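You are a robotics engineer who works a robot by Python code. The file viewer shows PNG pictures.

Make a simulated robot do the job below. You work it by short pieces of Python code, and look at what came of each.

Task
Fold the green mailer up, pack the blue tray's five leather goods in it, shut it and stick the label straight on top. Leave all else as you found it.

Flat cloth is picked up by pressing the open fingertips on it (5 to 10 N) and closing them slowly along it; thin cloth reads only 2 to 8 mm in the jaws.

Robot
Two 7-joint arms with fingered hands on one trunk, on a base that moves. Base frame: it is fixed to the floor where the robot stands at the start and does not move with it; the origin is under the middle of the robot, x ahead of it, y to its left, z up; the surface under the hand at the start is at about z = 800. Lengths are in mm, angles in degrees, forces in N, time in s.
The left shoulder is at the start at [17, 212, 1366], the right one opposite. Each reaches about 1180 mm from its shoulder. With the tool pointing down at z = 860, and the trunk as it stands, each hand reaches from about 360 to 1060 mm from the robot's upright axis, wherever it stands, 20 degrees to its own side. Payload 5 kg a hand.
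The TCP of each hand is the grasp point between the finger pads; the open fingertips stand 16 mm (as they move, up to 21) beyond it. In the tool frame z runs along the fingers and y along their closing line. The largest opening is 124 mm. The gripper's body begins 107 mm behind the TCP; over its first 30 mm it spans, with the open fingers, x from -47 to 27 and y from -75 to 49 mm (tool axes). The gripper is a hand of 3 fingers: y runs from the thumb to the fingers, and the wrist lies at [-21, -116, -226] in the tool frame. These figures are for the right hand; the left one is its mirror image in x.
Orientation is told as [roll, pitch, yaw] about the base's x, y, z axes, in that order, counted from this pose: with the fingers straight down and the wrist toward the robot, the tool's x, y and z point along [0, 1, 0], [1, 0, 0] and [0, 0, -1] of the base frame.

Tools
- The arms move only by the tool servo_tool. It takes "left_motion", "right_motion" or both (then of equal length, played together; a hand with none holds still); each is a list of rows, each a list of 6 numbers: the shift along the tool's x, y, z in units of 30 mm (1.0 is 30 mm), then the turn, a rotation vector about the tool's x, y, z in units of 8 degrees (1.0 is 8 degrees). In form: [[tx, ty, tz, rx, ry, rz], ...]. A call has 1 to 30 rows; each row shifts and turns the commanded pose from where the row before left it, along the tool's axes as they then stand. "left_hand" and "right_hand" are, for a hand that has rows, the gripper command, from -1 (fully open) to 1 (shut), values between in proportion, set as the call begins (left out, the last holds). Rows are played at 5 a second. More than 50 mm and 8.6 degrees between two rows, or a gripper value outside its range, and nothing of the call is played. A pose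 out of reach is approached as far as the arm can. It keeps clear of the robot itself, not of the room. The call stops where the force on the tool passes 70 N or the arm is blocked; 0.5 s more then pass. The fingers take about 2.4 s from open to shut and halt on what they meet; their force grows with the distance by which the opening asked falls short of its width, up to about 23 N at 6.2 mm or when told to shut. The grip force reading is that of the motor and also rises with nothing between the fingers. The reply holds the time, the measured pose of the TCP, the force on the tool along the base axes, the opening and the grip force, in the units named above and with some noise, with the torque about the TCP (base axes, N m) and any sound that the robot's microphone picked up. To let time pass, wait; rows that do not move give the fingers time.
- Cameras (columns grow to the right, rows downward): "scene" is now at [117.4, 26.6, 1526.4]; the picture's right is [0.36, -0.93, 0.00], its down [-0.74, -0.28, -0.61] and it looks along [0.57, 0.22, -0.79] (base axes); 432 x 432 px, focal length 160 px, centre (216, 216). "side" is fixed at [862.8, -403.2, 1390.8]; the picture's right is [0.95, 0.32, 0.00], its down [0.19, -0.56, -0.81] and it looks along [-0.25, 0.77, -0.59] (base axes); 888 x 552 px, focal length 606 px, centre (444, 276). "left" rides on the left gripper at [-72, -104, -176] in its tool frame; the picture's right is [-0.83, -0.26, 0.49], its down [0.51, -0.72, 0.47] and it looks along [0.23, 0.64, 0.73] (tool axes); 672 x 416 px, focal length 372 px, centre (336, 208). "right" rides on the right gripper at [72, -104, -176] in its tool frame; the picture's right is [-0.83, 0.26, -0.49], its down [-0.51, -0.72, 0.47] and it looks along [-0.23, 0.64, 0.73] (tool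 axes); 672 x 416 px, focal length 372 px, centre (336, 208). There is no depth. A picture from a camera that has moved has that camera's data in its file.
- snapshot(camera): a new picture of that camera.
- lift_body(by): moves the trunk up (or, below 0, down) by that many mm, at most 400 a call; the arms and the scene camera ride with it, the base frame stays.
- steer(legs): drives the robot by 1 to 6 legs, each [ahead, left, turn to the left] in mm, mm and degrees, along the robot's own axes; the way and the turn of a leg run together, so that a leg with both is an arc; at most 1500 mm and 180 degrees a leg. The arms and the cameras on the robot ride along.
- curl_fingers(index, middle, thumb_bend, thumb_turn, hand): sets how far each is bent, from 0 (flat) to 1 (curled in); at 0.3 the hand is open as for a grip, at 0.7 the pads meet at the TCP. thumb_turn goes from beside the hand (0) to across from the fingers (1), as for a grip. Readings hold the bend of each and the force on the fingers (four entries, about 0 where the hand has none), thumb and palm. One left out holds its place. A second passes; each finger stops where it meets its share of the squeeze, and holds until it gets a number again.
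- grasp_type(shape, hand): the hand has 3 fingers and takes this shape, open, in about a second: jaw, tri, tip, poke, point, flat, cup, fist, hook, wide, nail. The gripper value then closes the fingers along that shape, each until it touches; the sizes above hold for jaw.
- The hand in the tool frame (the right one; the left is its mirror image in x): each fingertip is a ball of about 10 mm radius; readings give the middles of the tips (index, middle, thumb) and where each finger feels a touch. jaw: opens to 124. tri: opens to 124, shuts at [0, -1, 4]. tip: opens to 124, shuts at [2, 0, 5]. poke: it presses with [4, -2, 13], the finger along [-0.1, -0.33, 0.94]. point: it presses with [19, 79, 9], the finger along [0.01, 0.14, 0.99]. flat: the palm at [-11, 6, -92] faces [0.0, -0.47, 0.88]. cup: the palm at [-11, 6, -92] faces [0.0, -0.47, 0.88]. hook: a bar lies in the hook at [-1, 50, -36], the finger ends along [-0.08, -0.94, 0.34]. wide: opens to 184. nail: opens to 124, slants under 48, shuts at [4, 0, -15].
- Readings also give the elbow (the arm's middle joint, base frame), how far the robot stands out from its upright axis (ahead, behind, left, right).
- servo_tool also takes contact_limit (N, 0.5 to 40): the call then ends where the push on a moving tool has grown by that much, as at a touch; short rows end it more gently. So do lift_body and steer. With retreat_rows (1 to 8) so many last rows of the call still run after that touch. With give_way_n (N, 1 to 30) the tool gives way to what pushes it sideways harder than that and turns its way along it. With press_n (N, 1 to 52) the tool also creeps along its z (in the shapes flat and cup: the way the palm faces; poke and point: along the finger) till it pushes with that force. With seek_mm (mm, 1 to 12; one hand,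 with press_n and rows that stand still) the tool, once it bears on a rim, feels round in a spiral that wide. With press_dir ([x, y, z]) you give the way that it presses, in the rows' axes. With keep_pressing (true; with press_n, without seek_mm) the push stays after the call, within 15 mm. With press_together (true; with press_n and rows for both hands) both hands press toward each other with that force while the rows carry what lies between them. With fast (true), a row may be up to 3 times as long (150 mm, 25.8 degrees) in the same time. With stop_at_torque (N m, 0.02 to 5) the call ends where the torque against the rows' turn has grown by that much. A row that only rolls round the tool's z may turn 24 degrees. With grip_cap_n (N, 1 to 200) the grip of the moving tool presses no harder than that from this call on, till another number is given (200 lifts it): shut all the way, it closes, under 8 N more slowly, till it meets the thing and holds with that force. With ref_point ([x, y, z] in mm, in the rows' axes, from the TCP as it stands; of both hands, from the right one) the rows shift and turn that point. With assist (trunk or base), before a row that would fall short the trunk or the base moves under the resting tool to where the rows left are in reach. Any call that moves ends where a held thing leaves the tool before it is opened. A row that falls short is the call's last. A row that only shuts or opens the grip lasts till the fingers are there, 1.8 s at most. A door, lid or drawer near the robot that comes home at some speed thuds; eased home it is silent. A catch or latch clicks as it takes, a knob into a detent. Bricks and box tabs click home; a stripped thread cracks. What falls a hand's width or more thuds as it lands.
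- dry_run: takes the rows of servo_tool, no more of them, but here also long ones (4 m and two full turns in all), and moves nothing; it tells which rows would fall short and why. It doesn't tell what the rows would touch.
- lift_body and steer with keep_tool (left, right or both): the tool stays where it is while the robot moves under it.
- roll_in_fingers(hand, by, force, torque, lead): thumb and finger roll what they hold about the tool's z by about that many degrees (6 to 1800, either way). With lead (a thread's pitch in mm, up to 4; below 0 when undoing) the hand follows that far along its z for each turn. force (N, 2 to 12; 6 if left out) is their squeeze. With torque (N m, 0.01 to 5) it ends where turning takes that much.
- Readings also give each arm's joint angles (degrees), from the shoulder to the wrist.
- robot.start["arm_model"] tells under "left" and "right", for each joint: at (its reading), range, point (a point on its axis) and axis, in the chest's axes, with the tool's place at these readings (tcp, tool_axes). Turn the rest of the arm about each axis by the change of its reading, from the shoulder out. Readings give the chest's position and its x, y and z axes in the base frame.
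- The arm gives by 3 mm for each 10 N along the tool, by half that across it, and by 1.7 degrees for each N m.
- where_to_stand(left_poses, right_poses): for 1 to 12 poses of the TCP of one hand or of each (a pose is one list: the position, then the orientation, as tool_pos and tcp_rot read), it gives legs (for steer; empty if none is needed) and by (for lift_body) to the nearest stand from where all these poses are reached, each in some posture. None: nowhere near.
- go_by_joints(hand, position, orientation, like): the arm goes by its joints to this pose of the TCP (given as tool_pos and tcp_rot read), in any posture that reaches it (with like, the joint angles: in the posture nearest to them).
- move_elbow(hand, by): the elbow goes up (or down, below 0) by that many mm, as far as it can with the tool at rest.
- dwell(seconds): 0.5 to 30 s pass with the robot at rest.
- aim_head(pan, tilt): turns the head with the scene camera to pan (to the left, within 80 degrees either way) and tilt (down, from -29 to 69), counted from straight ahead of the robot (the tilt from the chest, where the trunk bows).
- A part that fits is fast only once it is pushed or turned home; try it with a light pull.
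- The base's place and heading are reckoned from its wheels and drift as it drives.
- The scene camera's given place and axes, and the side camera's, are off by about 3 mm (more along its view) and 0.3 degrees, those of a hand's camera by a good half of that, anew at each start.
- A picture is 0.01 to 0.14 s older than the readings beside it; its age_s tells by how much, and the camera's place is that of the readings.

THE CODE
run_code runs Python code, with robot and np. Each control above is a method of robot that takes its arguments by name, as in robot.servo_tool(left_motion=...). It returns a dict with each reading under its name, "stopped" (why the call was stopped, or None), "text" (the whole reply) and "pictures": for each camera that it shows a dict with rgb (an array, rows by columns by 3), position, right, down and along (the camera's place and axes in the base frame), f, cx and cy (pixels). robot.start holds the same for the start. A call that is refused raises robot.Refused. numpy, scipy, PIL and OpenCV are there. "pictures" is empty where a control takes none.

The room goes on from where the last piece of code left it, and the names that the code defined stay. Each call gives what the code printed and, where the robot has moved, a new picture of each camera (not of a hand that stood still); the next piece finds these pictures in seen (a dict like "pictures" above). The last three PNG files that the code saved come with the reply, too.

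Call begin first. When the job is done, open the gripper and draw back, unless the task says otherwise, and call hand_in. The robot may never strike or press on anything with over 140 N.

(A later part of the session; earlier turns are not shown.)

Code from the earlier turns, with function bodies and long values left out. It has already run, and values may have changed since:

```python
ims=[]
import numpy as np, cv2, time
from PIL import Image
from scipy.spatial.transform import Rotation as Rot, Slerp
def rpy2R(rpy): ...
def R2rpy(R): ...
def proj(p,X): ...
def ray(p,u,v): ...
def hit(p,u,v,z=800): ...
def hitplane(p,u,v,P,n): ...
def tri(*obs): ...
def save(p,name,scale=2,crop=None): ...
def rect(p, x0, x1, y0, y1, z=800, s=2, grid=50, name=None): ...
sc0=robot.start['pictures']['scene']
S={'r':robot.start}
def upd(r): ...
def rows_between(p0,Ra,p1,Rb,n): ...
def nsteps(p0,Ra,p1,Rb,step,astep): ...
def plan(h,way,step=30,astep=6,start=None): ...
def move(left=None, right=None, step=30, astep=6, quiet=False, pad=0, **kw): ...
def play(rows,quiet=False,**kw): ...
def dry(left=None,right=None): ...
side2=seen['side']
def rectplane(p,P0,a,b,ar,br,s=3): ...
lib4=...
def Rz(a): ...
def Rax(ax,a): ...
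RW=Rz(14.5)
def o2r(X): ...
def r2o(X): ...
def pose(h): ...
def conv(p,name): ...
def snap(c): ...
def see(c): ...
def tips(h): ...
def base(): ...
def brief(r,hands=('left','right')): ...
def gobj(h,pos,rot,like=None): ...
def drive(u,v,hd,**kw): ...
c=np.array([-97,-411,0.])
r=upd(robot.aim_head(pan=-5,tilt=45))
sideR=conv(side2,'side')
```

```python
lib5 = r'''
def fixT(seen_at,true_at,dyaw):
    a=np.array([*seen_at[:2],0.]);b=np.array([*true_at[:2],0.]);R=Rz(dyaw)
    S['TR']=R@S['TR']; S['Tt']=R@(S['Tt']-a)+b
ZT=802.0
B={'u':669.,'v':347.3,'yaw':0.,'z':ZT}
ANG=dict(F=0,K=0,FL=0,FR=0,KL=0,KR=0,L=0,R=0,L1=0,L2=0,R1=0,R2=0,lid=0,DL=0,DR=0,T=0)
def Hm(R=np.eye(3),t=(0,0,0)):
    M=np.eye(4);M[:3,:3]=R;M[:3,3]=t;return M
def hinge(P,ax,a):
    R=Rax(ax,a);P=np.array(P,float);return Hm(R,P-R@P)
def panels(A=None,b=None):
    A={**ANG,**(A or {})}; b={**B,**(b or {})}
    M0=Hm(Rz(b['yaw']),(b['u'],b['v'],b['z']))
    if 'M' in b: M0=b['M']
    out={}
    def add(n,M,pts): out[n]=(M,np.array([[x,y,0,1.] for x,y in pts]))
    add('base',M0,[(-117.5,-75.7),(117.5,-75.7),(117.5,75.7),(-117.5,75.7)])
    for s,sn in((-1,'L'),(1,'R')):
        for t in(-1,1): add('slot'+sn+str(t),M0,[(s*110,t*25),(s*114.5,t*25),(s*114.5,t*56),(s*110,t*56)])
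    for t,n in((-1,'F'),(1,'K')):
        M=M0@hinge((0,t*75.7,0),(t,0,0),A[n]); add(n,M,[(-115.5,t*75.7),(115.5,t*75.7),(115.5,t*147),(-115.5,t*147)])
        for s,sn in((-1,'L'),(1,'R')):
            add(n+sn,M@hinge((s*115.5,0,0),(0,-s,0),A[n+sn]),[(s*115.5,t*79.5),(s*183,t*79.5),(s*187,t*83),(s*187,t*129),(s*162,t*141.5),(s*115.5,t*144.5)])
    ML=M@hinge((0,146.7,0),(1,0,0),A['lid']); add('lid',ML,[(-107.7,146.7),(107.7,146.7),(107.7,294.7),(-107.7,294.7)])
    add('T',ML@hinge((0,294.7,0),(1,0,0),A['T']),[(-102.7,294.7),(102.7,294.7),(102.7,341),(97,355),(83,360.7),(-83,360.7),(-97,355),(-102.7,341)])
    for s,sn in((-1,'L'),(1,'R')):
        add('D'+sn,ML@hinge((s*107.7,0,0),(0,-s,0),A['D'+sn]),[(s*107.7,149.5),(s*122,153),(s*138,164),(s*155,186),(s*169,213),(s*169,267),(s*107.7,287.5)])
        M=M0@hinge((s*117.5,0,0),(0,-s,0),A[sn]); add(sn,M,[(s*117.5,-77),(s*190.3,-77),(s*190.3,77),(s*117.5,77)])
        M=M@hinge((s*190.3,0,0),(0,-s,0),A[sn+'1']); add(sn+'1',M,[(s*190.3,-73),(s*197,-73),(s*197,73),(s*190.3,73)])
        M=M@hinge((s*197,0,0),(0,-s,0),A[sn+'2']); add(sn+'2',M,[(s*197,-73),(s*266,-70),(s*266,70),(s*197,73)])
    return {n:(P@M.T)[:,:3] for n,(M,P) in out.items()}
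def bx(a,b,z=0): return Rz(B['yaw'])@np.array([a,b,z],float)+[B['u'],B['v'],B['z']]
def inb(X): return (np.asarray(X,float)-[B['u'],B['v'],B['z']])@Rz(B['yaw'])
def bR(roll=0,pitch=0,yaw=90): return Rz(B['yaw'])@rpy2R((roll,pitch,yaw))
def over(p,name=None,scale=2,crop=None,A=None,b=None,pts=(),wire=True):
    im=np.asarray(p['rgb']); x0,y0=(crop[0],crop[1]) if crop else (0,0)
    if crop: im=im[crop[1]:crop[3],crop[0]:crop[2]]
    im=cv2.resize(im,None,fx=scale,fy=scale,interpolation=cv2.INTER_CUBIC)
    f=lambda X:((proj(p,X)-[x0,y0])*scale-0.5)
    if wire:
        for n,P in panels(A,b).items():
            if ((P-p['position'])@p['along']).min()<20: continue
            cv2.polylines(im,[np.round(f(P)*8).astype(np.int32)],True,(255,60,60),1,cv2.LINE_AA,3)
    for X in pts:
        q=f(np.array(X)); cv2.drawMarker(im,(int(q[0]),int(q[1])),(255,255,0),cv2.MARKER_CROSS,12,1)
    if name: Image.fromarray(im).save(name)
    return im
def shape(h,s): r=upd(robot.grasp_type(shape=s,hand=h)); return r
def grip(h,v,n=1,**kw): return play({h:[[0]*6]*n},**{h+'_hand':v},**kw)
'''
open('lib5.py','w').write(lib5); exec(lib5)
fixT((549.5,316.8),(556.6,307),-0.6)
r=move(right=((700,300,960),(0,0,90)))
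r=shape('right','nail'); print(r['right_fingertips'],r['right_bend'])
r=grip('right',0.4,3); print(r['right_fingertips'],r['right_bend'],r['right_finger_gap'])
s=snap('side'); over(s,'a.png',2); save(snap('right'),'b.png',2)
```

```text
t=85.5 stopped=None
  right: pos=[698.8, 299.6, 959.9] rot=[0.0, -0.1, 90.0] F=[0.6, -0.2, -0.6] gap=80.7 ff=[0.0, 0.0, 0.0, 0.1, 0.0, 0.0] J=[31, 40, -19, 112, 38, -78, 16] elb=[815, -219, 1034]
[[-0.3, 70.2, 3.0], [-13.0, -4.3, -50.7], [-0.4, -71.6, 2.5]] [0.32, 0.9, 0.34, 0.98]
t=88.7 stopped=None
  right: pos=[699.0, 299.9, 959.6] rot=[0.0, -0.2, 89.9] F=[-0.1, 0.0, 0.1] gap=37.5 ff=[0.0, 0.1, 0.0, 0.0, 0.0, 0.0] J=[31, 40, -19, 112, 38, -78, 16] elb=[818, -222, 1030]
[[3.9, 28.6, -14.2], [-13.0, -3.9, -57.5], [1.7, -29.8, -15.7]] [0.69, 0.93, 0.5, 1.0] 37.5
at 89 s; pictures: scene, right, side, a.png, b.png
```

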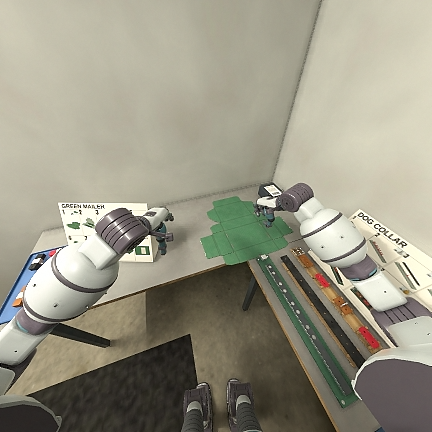

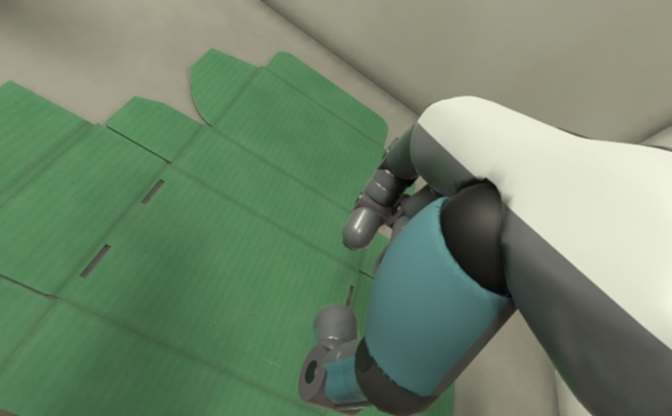

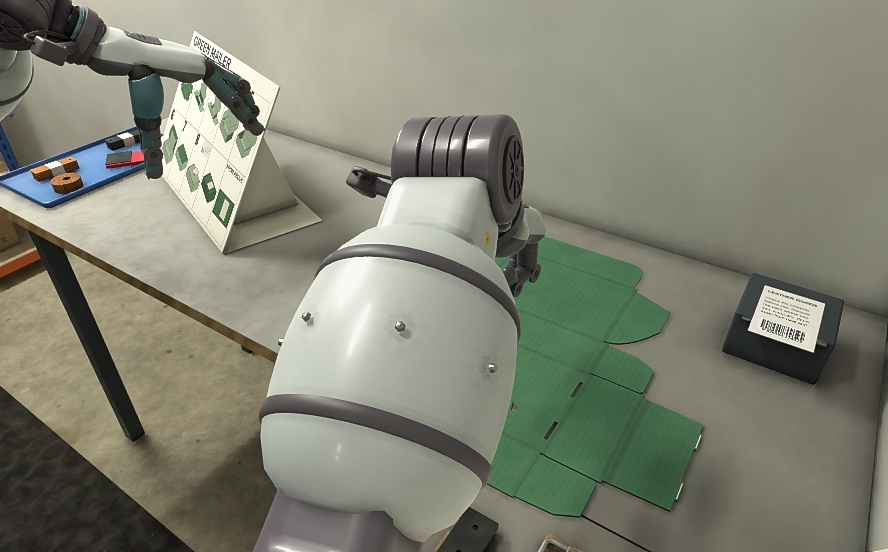

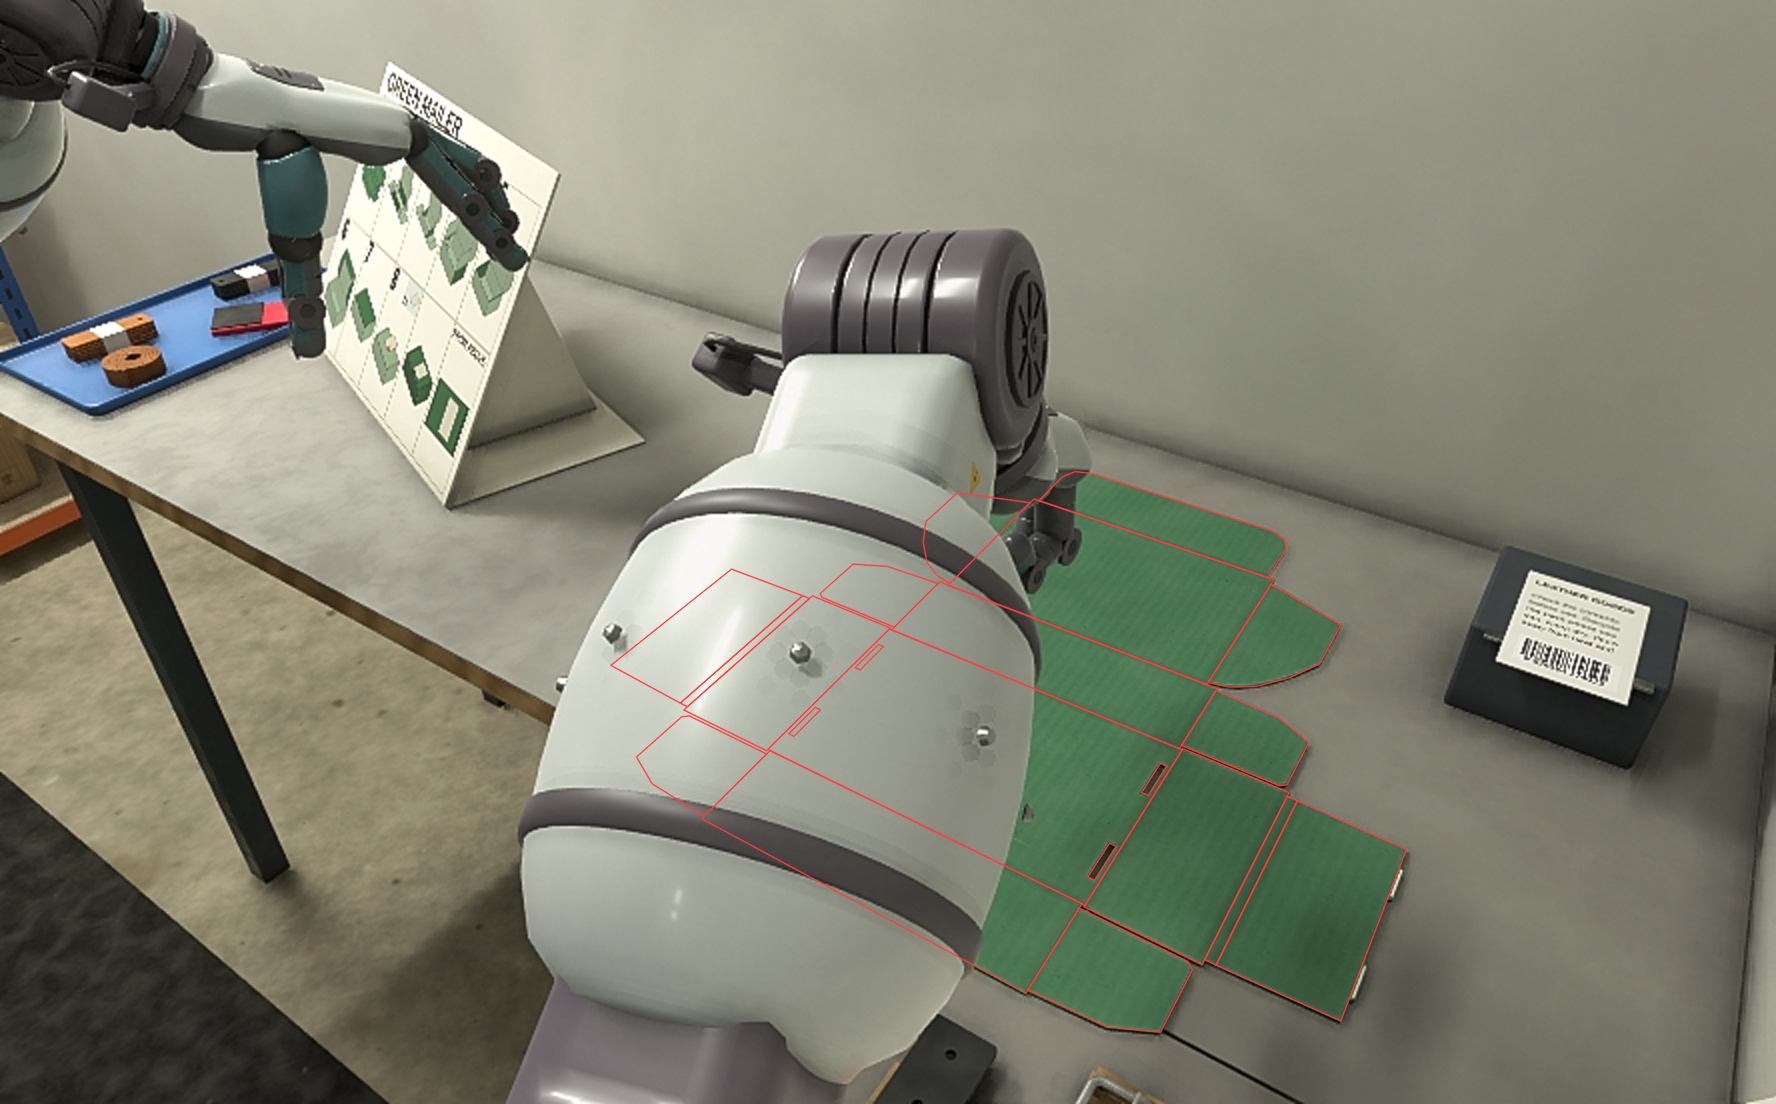

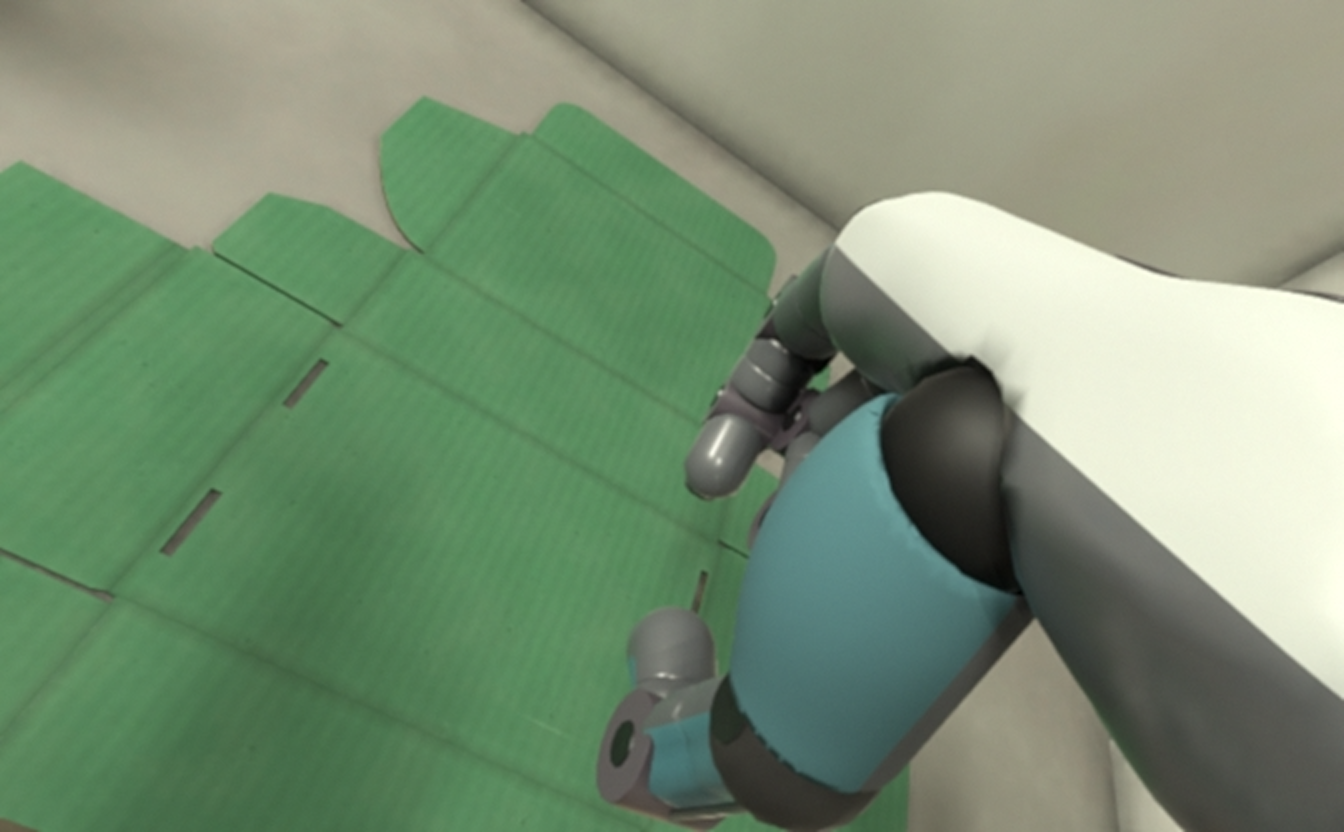

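```python
r=move(right=((780,260,980),(0,0,100)))
r=move(left=((450,300,1000),(0,0,55)),left_hand=-0.3)
r=move(left=((640,345,870),(0,-1,30)))
print(r['left_fingertips'])
r=move(left=((640,345,835),None),step=10,contact_limit=3)
r=move(left=((640,345,805),None),step=2,contact_limit=3)
print(tips('left').round(1), r.get('left_touch'))
```

```text
t=90.1 stopped=None
  right: pos=[779.1, 262.4, 980.8] rot=[-0.3, 0.2, 100.0] F=[-1.0, 0.1, -0.9] gap=38.0 ff=[0.0, 0.0, 0.0, 0.0, 0.0, 0.0] J=[28, 50, -13, 110, 55, -73, 0] elb=[865, -269, 1077]
t=92.1 stopped=None
  left: pos=[449.6, 300.6, 1000.4] rot=[0.3, 0.1, 55.1] F=[0.4, 0.3, 0.3] gap=80.6 ff=[0.0, 0.0, 0.0, 0.0, 0.1, 0.0] J=[46, 22, -46, 119, 23, -93, 35] elb=[-6, 114, 1011]
t=94.1 stopped=None
  left: pos=[640.6, 345.2, 870.6] rot=[-0.0, -1.2, 29.9] F=[0.5, 1.0, 0.7] gap=80.6 ff=[0.1, 0.0, 0.0, 0.0, 0.0, 0.1] J=[52, 7, -56, 84, 32, -65, 10] elb=[126, 131, 1025]
[[-8.3, 48.6, 4.6], [14.9, 49.9, 5.3], [-0.4, -51.2, 3.3]]
t=96.0 stopped=None
  left: pos=[641.1, 345.4, 835.4] rot=[0.0, -1.4, 29.9] F=[-0.0, 0.1, 1.1] gap=80.6 ff=[0.0, 0.1, 0.0, 0.0, 0.0, 0.0] J=[50, 7, -56, 82, 31, -62, 9] elb=[125, 120, 1012]
t=98.7 stopped=stopped in row 11 (left hand): the force on the tool changed by as much as was asked; the commanded pose now lies on the row's line, as far along as the tool got
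  left: pos=[640.6, 343.9, 818.8] rot=[-0.1, -1.2, 30.2] F=[0.7, 0.8, 1.0] gap=80.8 ff=[0.1, 0.0, 0.0, 0.0, 0.2, 0.1] J=[50, 7, -56, 80, 30, -60, 9] elb=[122, 116, 1009]
[[686.9 361.2 815.2]
 [676.3 381.9 814.5]
 [596.6 317.8 814.4]] None
at 99 s; pictures: scene, right, left, side
```

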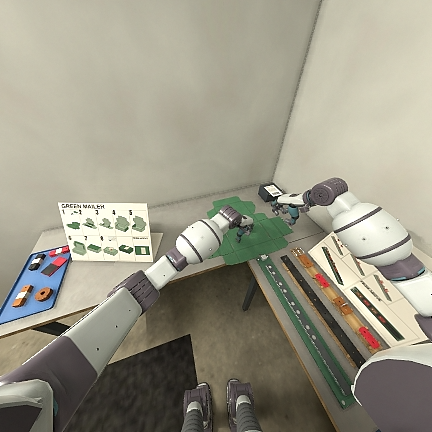

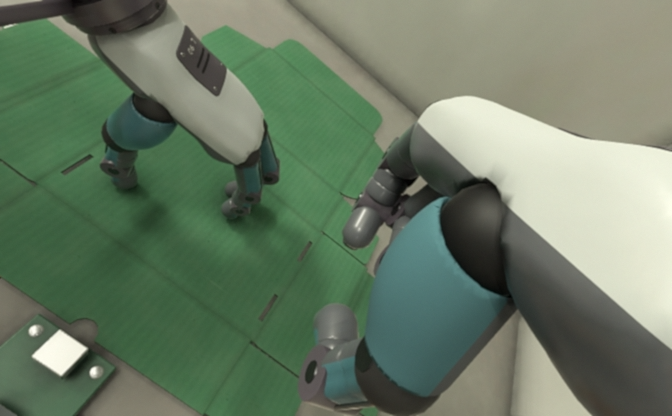

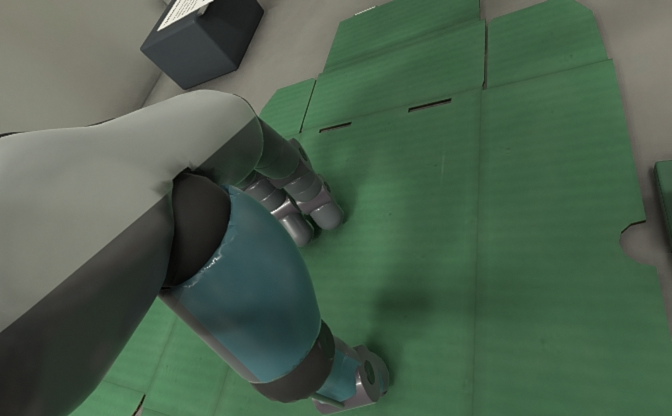

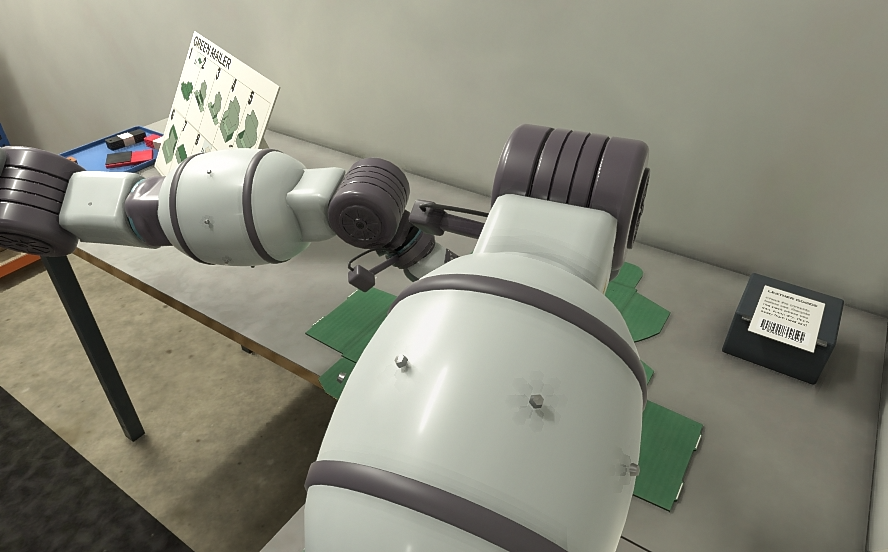

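```python
r=play({'left':[[0]*6]*5},press_n=6); print(tips('left').round(1))
p,R=pose('left')
rows=plan('left',[(p+[-5,8,0],None),(p+[-150,8,0],None)],step=8)
r=play({'left':rows},press_n=6,keep_pressing=True); print(tips('left').round(1))
B.update(u=519,v=355.3,z=803)
over(snap('left'),'a.png',2); over(snap('right'),'b.png',2);
```

```text
t=99.8 stopped=None
  left: pos=[639.4, 344.0, 819.0] rot=[-0.2, -0.8, 30.1] F=[0.6, 0.0, 5.0] gap=80.0 ff=[0.0, 0.1, 0.0, 0.0, 6.2, 0.0] J=[50, 7, -56, 80, 31, -60, 9] elb=[125, 115, 1011]
[[685.7 361.3 815.1]
 [675.2 382.  814.3]
 [595.2 318.6 815.7]]
t=104.5 stopped=None
  left: pos=[491.6, 352.5, 819.2] rot=[-0.2, -0.8, 30.2] F=[3.5, 0.3, 8.0] gap=80.9 ff=[0.1, 0.1, 0.0, 0.0, 7.9, 0.0] J=[44, 22, -52, 94, 37, -61, 5] elb=[-8, 101, 1003]
[[537.8 369.8 815.3]
 [527.3 390.5 814.5]
 [448.6 327.4 814.1]]
at 105 s; pictures: scene, left, side, a.png, b.png
```

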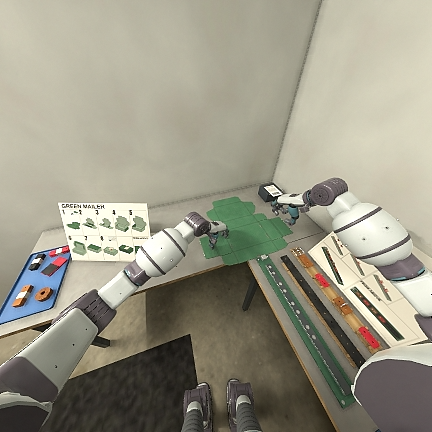

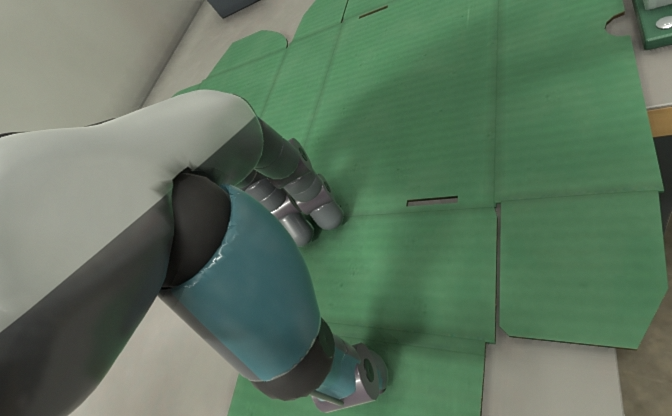

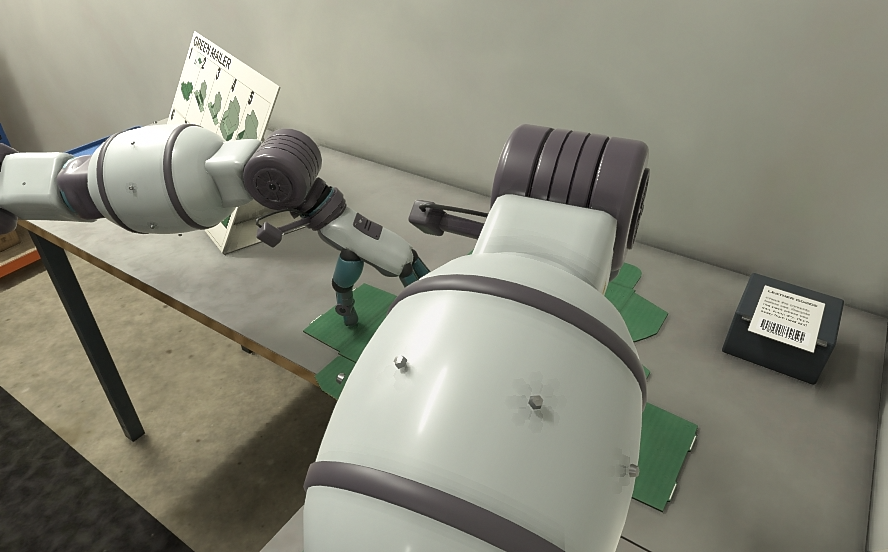

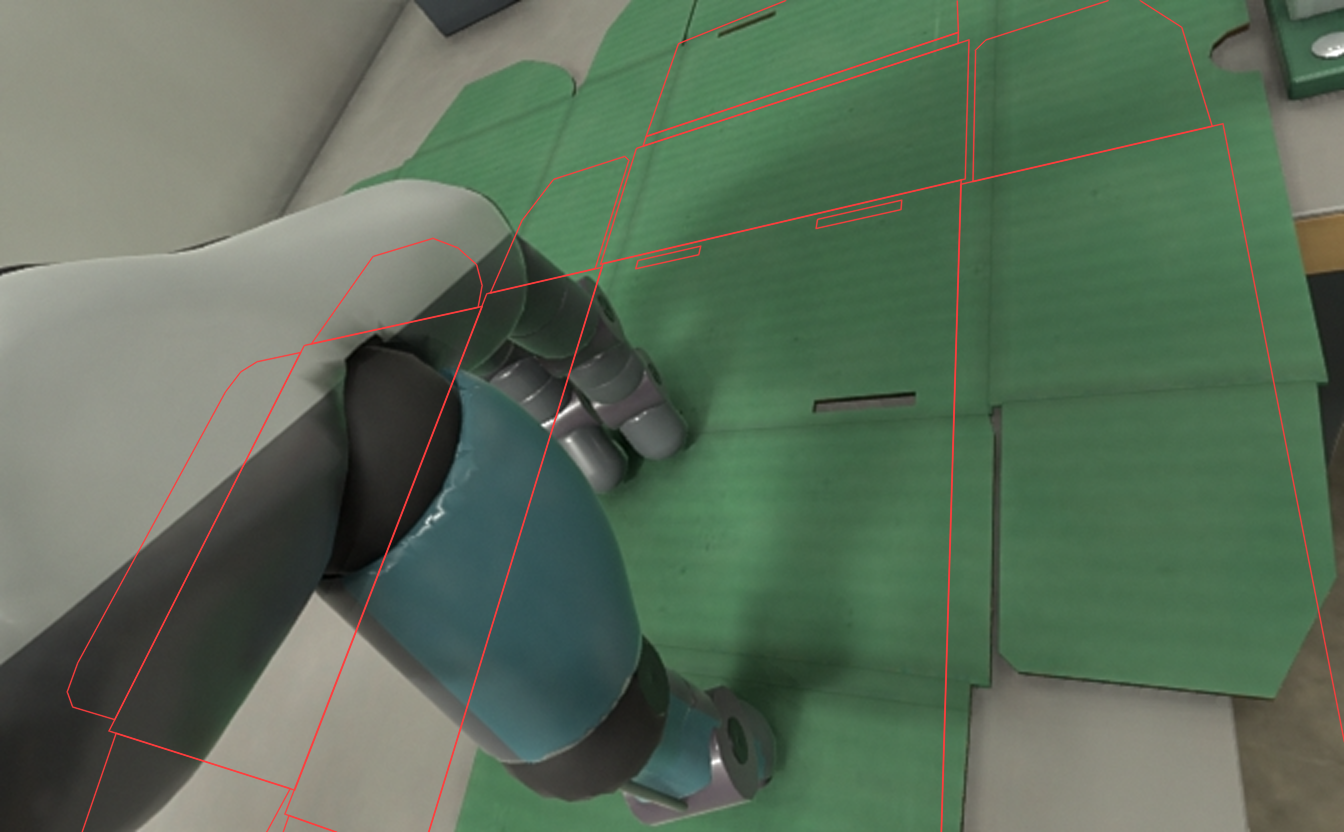

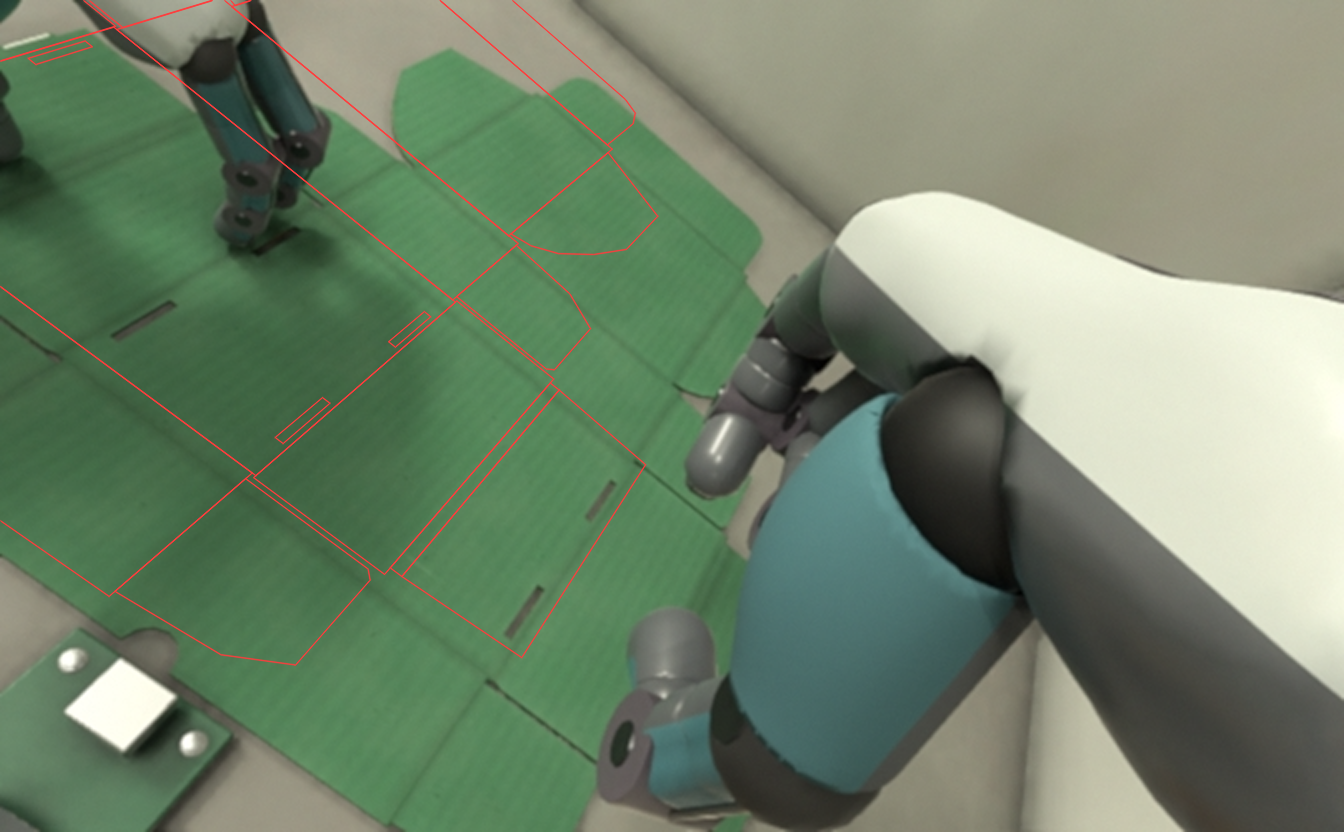

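```python
print(S['r'].get('left_touch'), S['r']['left_fingertips'])
r=move(left=((520,350,900),(0,0,30)))
tiles=[]
for sh in ['flat','point','poke','wide','hook','tip']:
    r=shape('left',sh); print(sh,r['left_fingertips'],r['left_bend'])
    p=snap('right'); im=np.asarray(p['rgb'])[:200,:300]; s=snap('side'); im2=np.asarray(s['rgb'])[100:300,220:520]
    tiles.append(cv2.resize(im2,None,fx=2,fy=2,interpolation=cv2.INTER_CUBIC))
Image.fromarray(np.vstack([np.hstack(tiles[:3]),np.hstack(tiles[3:])])).save('a.png')
```

```text
[None, None, [-4.9, -56.0, 14.8]] [[-8.3, 48.6, 4.6], [14.9, 49.9, 5.3], [-0.1, -49.9, 4.4]]
t=105.6 stopped=None
  left: pos=[518.2, 350.8, 894.5] rot=[0.2, 0.0, 29.7] F=[0.7, -0.5, 0.0] gap=82.5 ff=[0.0, 0.0, 0.1, 0.1, 0.0, 0.0] J=[49, 20, -52, 98, 38, -70, 8] elb=[18, 130, 1022]
flat [[-16.3, 115.3, -26.7], [15.9, 125.2, -17.6], [-59.5, 64.8, -55.9]] [0.03, 0.04, 0.34, 0.18]
point [[-18.6, 78.7, -1.0], [14.3, -7.8, -65.2], [-23.7, 41.4, -33.1]] [0.27, 0.98, 0.99, 0.63]
poke [[-3.7, 8.0, 6.2], [12.4, -4.1, -49.5], [-16.1, 0.3, -47.3]] [0.68, 0.9, 1.0, 0.91]
wide [[-7.4, 100.1, -17.7], [16.1, 97.4, -15.8], [-2.8, -99.6, -15.0]] [0.15, 0.19, 0.01, 1.0]
hook [[-12.8, 42.8, -18.2], [14.0, 47.9, -11.7], [-61.3, 60.4, -52.6]] [0.57, 0.51, 0.77, 0.13]
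tip [[-0.9, 70.9, 3.0], [12.9, -2.7, -53.9], [-9.3, -65.6, 5.1]] [0.3, 0.91, 0.32, 0.92]
at 113 s; pictures: scene, left, side, a.png
```

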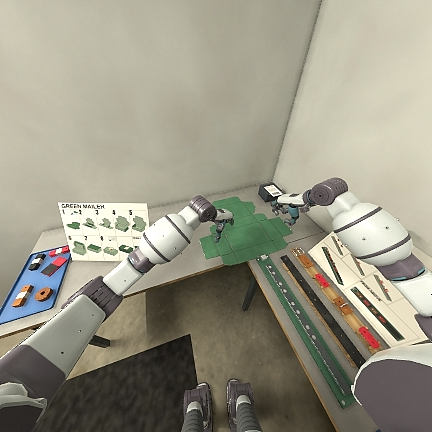

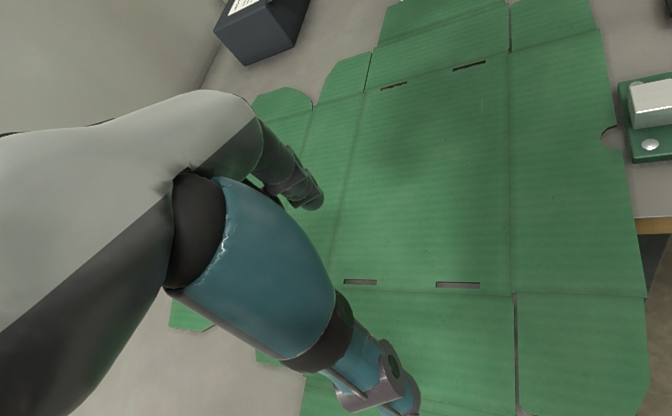

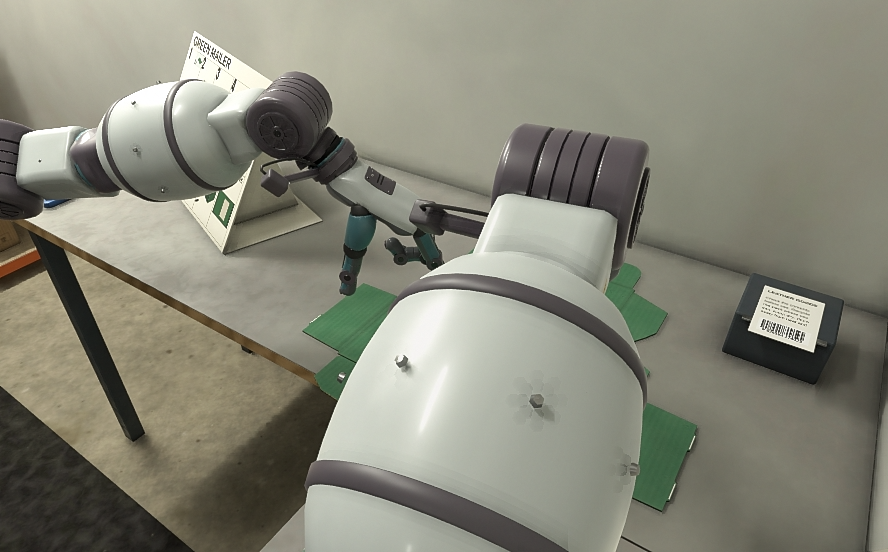

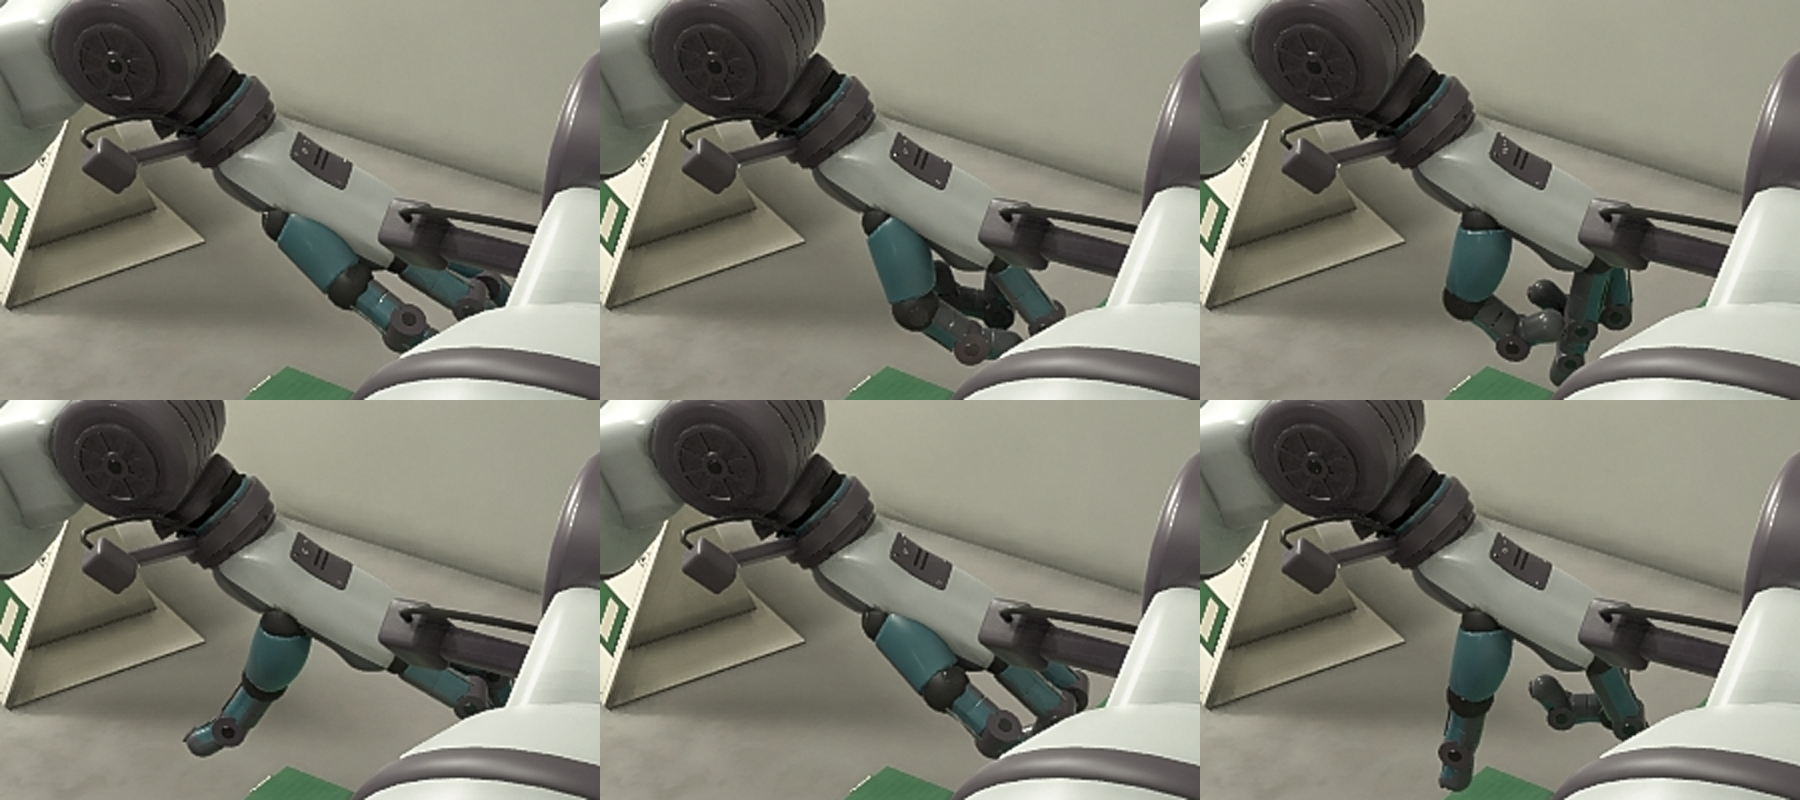

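```python
B.update(u=663,v=347.5,z=803)
r=shape('left','wide'); r=grip('left',-1,2); print(r['left_fingertips'])
r=move(left=((663,348,840),(0,0.5,15)))
r=move(left=((663,348,790),None),step=3,contact_limit=2)
print(tips('left').round(1), r.get('left_touch'))
r=play({'left':[[0]*6]*5},press_n=6); print(tips('left').round(1), r.get('left_touch'))
p,R=pose('left')
rows=plan('left',[(p+[-10,8,0],None),(p+[-50,8,0],None)],step=8)
r=play({'left':rows},press_n=6,keep_pressing=True); print(tips('left').round(1), r.get('left_touch'))
B.update(u=613,v=355.5)
over(snap('left'),'a.png',2); 
```

```text
t=114.0 stopped=None
  left: pos=[518.2, 350.6, 894.5] rot=[0.1, -0.1, 29.6] F=[0.2, -0.3, -0.3] gap=182.8 ff=[0.0, 0.1, 0.0, 0.1, 0.1, 0.1] J=[49, 20, -52, 98, 38, -70, 8] elb=[16, 128, 1022]
[[-9.4, 101.0, -19.7], [16.2, 101.3, -18.0], [0.1, -102.7, -19.2]]
t=115.7 stopped=None
  left: pos=[663.2, 347.8, 843.1] rot=[0.0, 0.4, 15.1] F=[0.3, -0.4, -0.5] gap=182.8 ff=[0.0, 0.1, 0.0, 0.1, 0.1, 0.0] J=[55, 4, -57, 74, 45, -61, -10] elb=[152, 140, 1040]
t=119.8 stopped=stopped in row 18 (left hand): the force on the tool changed by as much as was asked; the commanded pose now lies on the row's line, as far along as the tool got
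  left: pos=[661.3, 346.6, 795.1] rot=[0.1, 0.0, 15.1] F=[0.9, -0.5, 0.7] gap=182.9 ff=[0.1, 0.5, 0.0, 0.1, 0.0, 0.0] J=[53, 4, -58, 70, 44, -57, -12] elb=[154, 126, 1026]
[[761.2 363.8 814.8]
 [756.1 387.8 813. ]
 [562.1 320.  814.3]] [None, [9.0, 107.5, -8.0], None]
t=121.0 stopped=None
  left: pos=[662.5, 346.3, 793.1] rot=[0.2, -0.5, 15.3] F=[-1.0, -0.4, 4.6] gap=183.6 ff=[0.0, 4.4, 0.1, 0.0, 1.4, 0.1] J=[53, 4, -58, 70, 44, -56, -12] elb=[153, 130, 1025]
[[762.3 363.7 813.6]
 [756.4 387.8 813. ]
 [562.5 319.1 811.4]] [None, [12.5, 107.6, -7.8], [0.7, -102.8, -10.6]]
t=123.0 stopped=None
  left: pos=[615.1, 353.6, 794.3] rot=[0.3, -0.4, 15.1] F=[1.5, 0.4, 6.9] gap=182.6 ff=[0.1, 4.7, 0.0, 0.0, 1.8, 0.0] J=[51, 9, -56, 75, 46, -57, -14] elb=[110, 126, 1015]
[[714.9 370.7 814.7]
 [709.  395.6 812.7]
 [516.  328.4 812.5]] [None, [11.9, 107.7, -8.3], [1.2, -101.4, -9.6]]
at 123 s; pictures: scene, left, side, a.png
```

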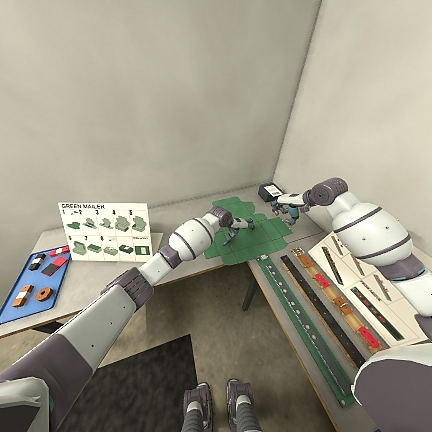

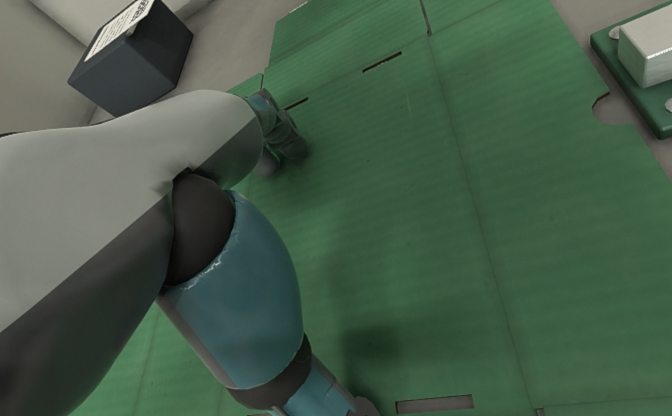

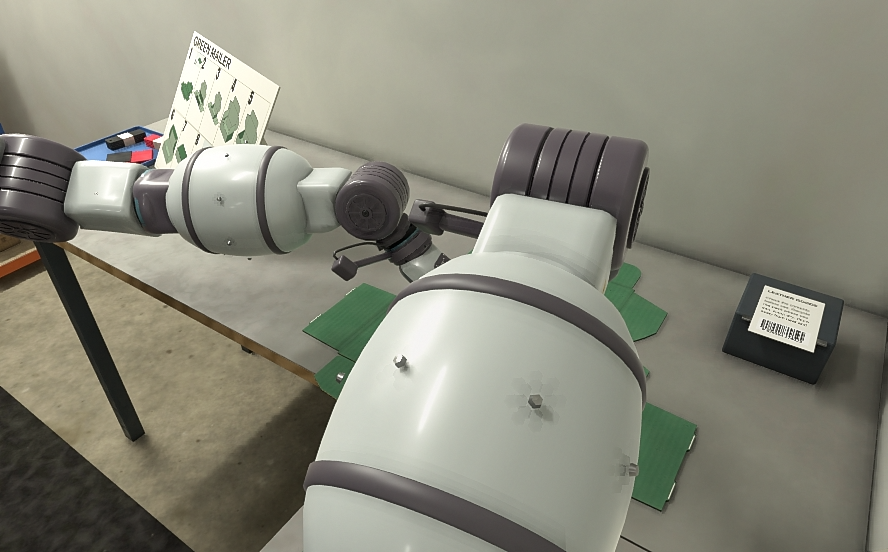

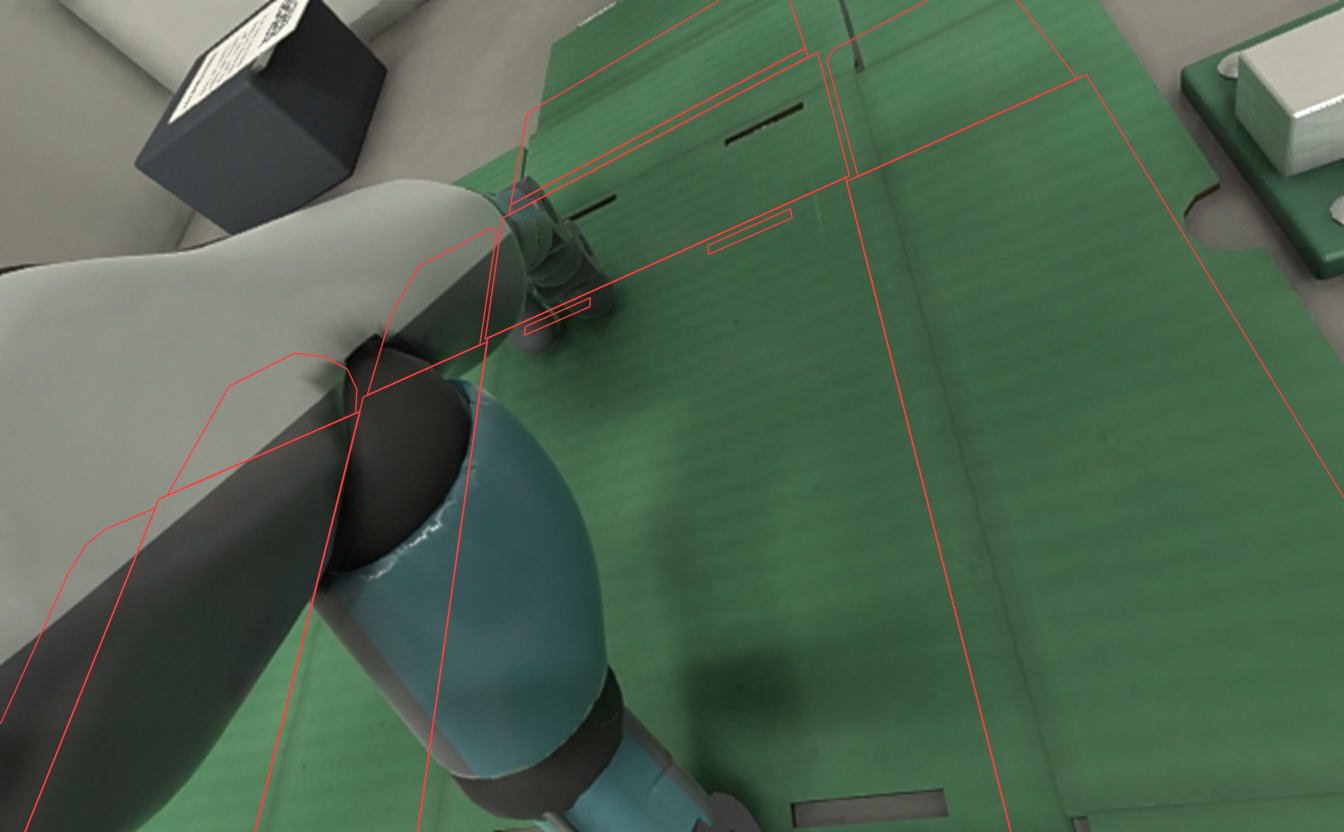

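```python
B.update(u=663,v=347.5,z=803)
p,R=pose('left'); r=move(left=(p+[-20,-10,70],None))
r=shape('left','flat')
r=upd(robot.curl_fingers(hand='left',index=0.05,middle=0.05,thumb_bend=0.1,thumb_turn=0.1)); r=upd(robot.dwell(seconds=1))
print(r['left_fingertips'],r['left_bend'])
T=np.array(r['left_fingertips'])
for rot in [(0,10,40),(10,10,40),(-10,10,40)]:
    print(rot,(T@rpy2R(rot).T).round(1).tolist())
save(snap('right'),'a.png',2); save(snap('side'),'b.png',3,crop=(200,100,600,400))
```

```text
t=124.0 stopped=None
  left: pos=[592.3, 344.0, 862.3] rot=[0.2, 0.1, 15.2] F=[0.2, -0.6, -0.1] gap=182.8 ff=[0.0, 0.0, 0.0, 0.1, 0.0, 0.0] J=[52, 12, -55, 85, 46, -65, -9] elb=[86, 140, 1026]
[[-15.1, 112.0, -22.6], [15.0, 122.5, -15.7], [-131.2, -55.2, -88.6]] [0.05, 0.05, 0.27, 0.1]
(0, 10, 40) [[97.2, 61.9, 2.8], [84.9, 90.8, -5.8], [54.5, -125.6, 96.8]]
(10, 10, 40) [[99.2, 58.7, -0.1], [87.1, 88.8, -3.5], [59.9, -138.5, 73.1]]
(-10, 10, 40) [[94.8, 65.3, 5.1], [82.9, 92.4, -8.6], [46.2, -109.9, 118.0]]
at 127 s; pictures: scene, left, side, a.png, b.png
```

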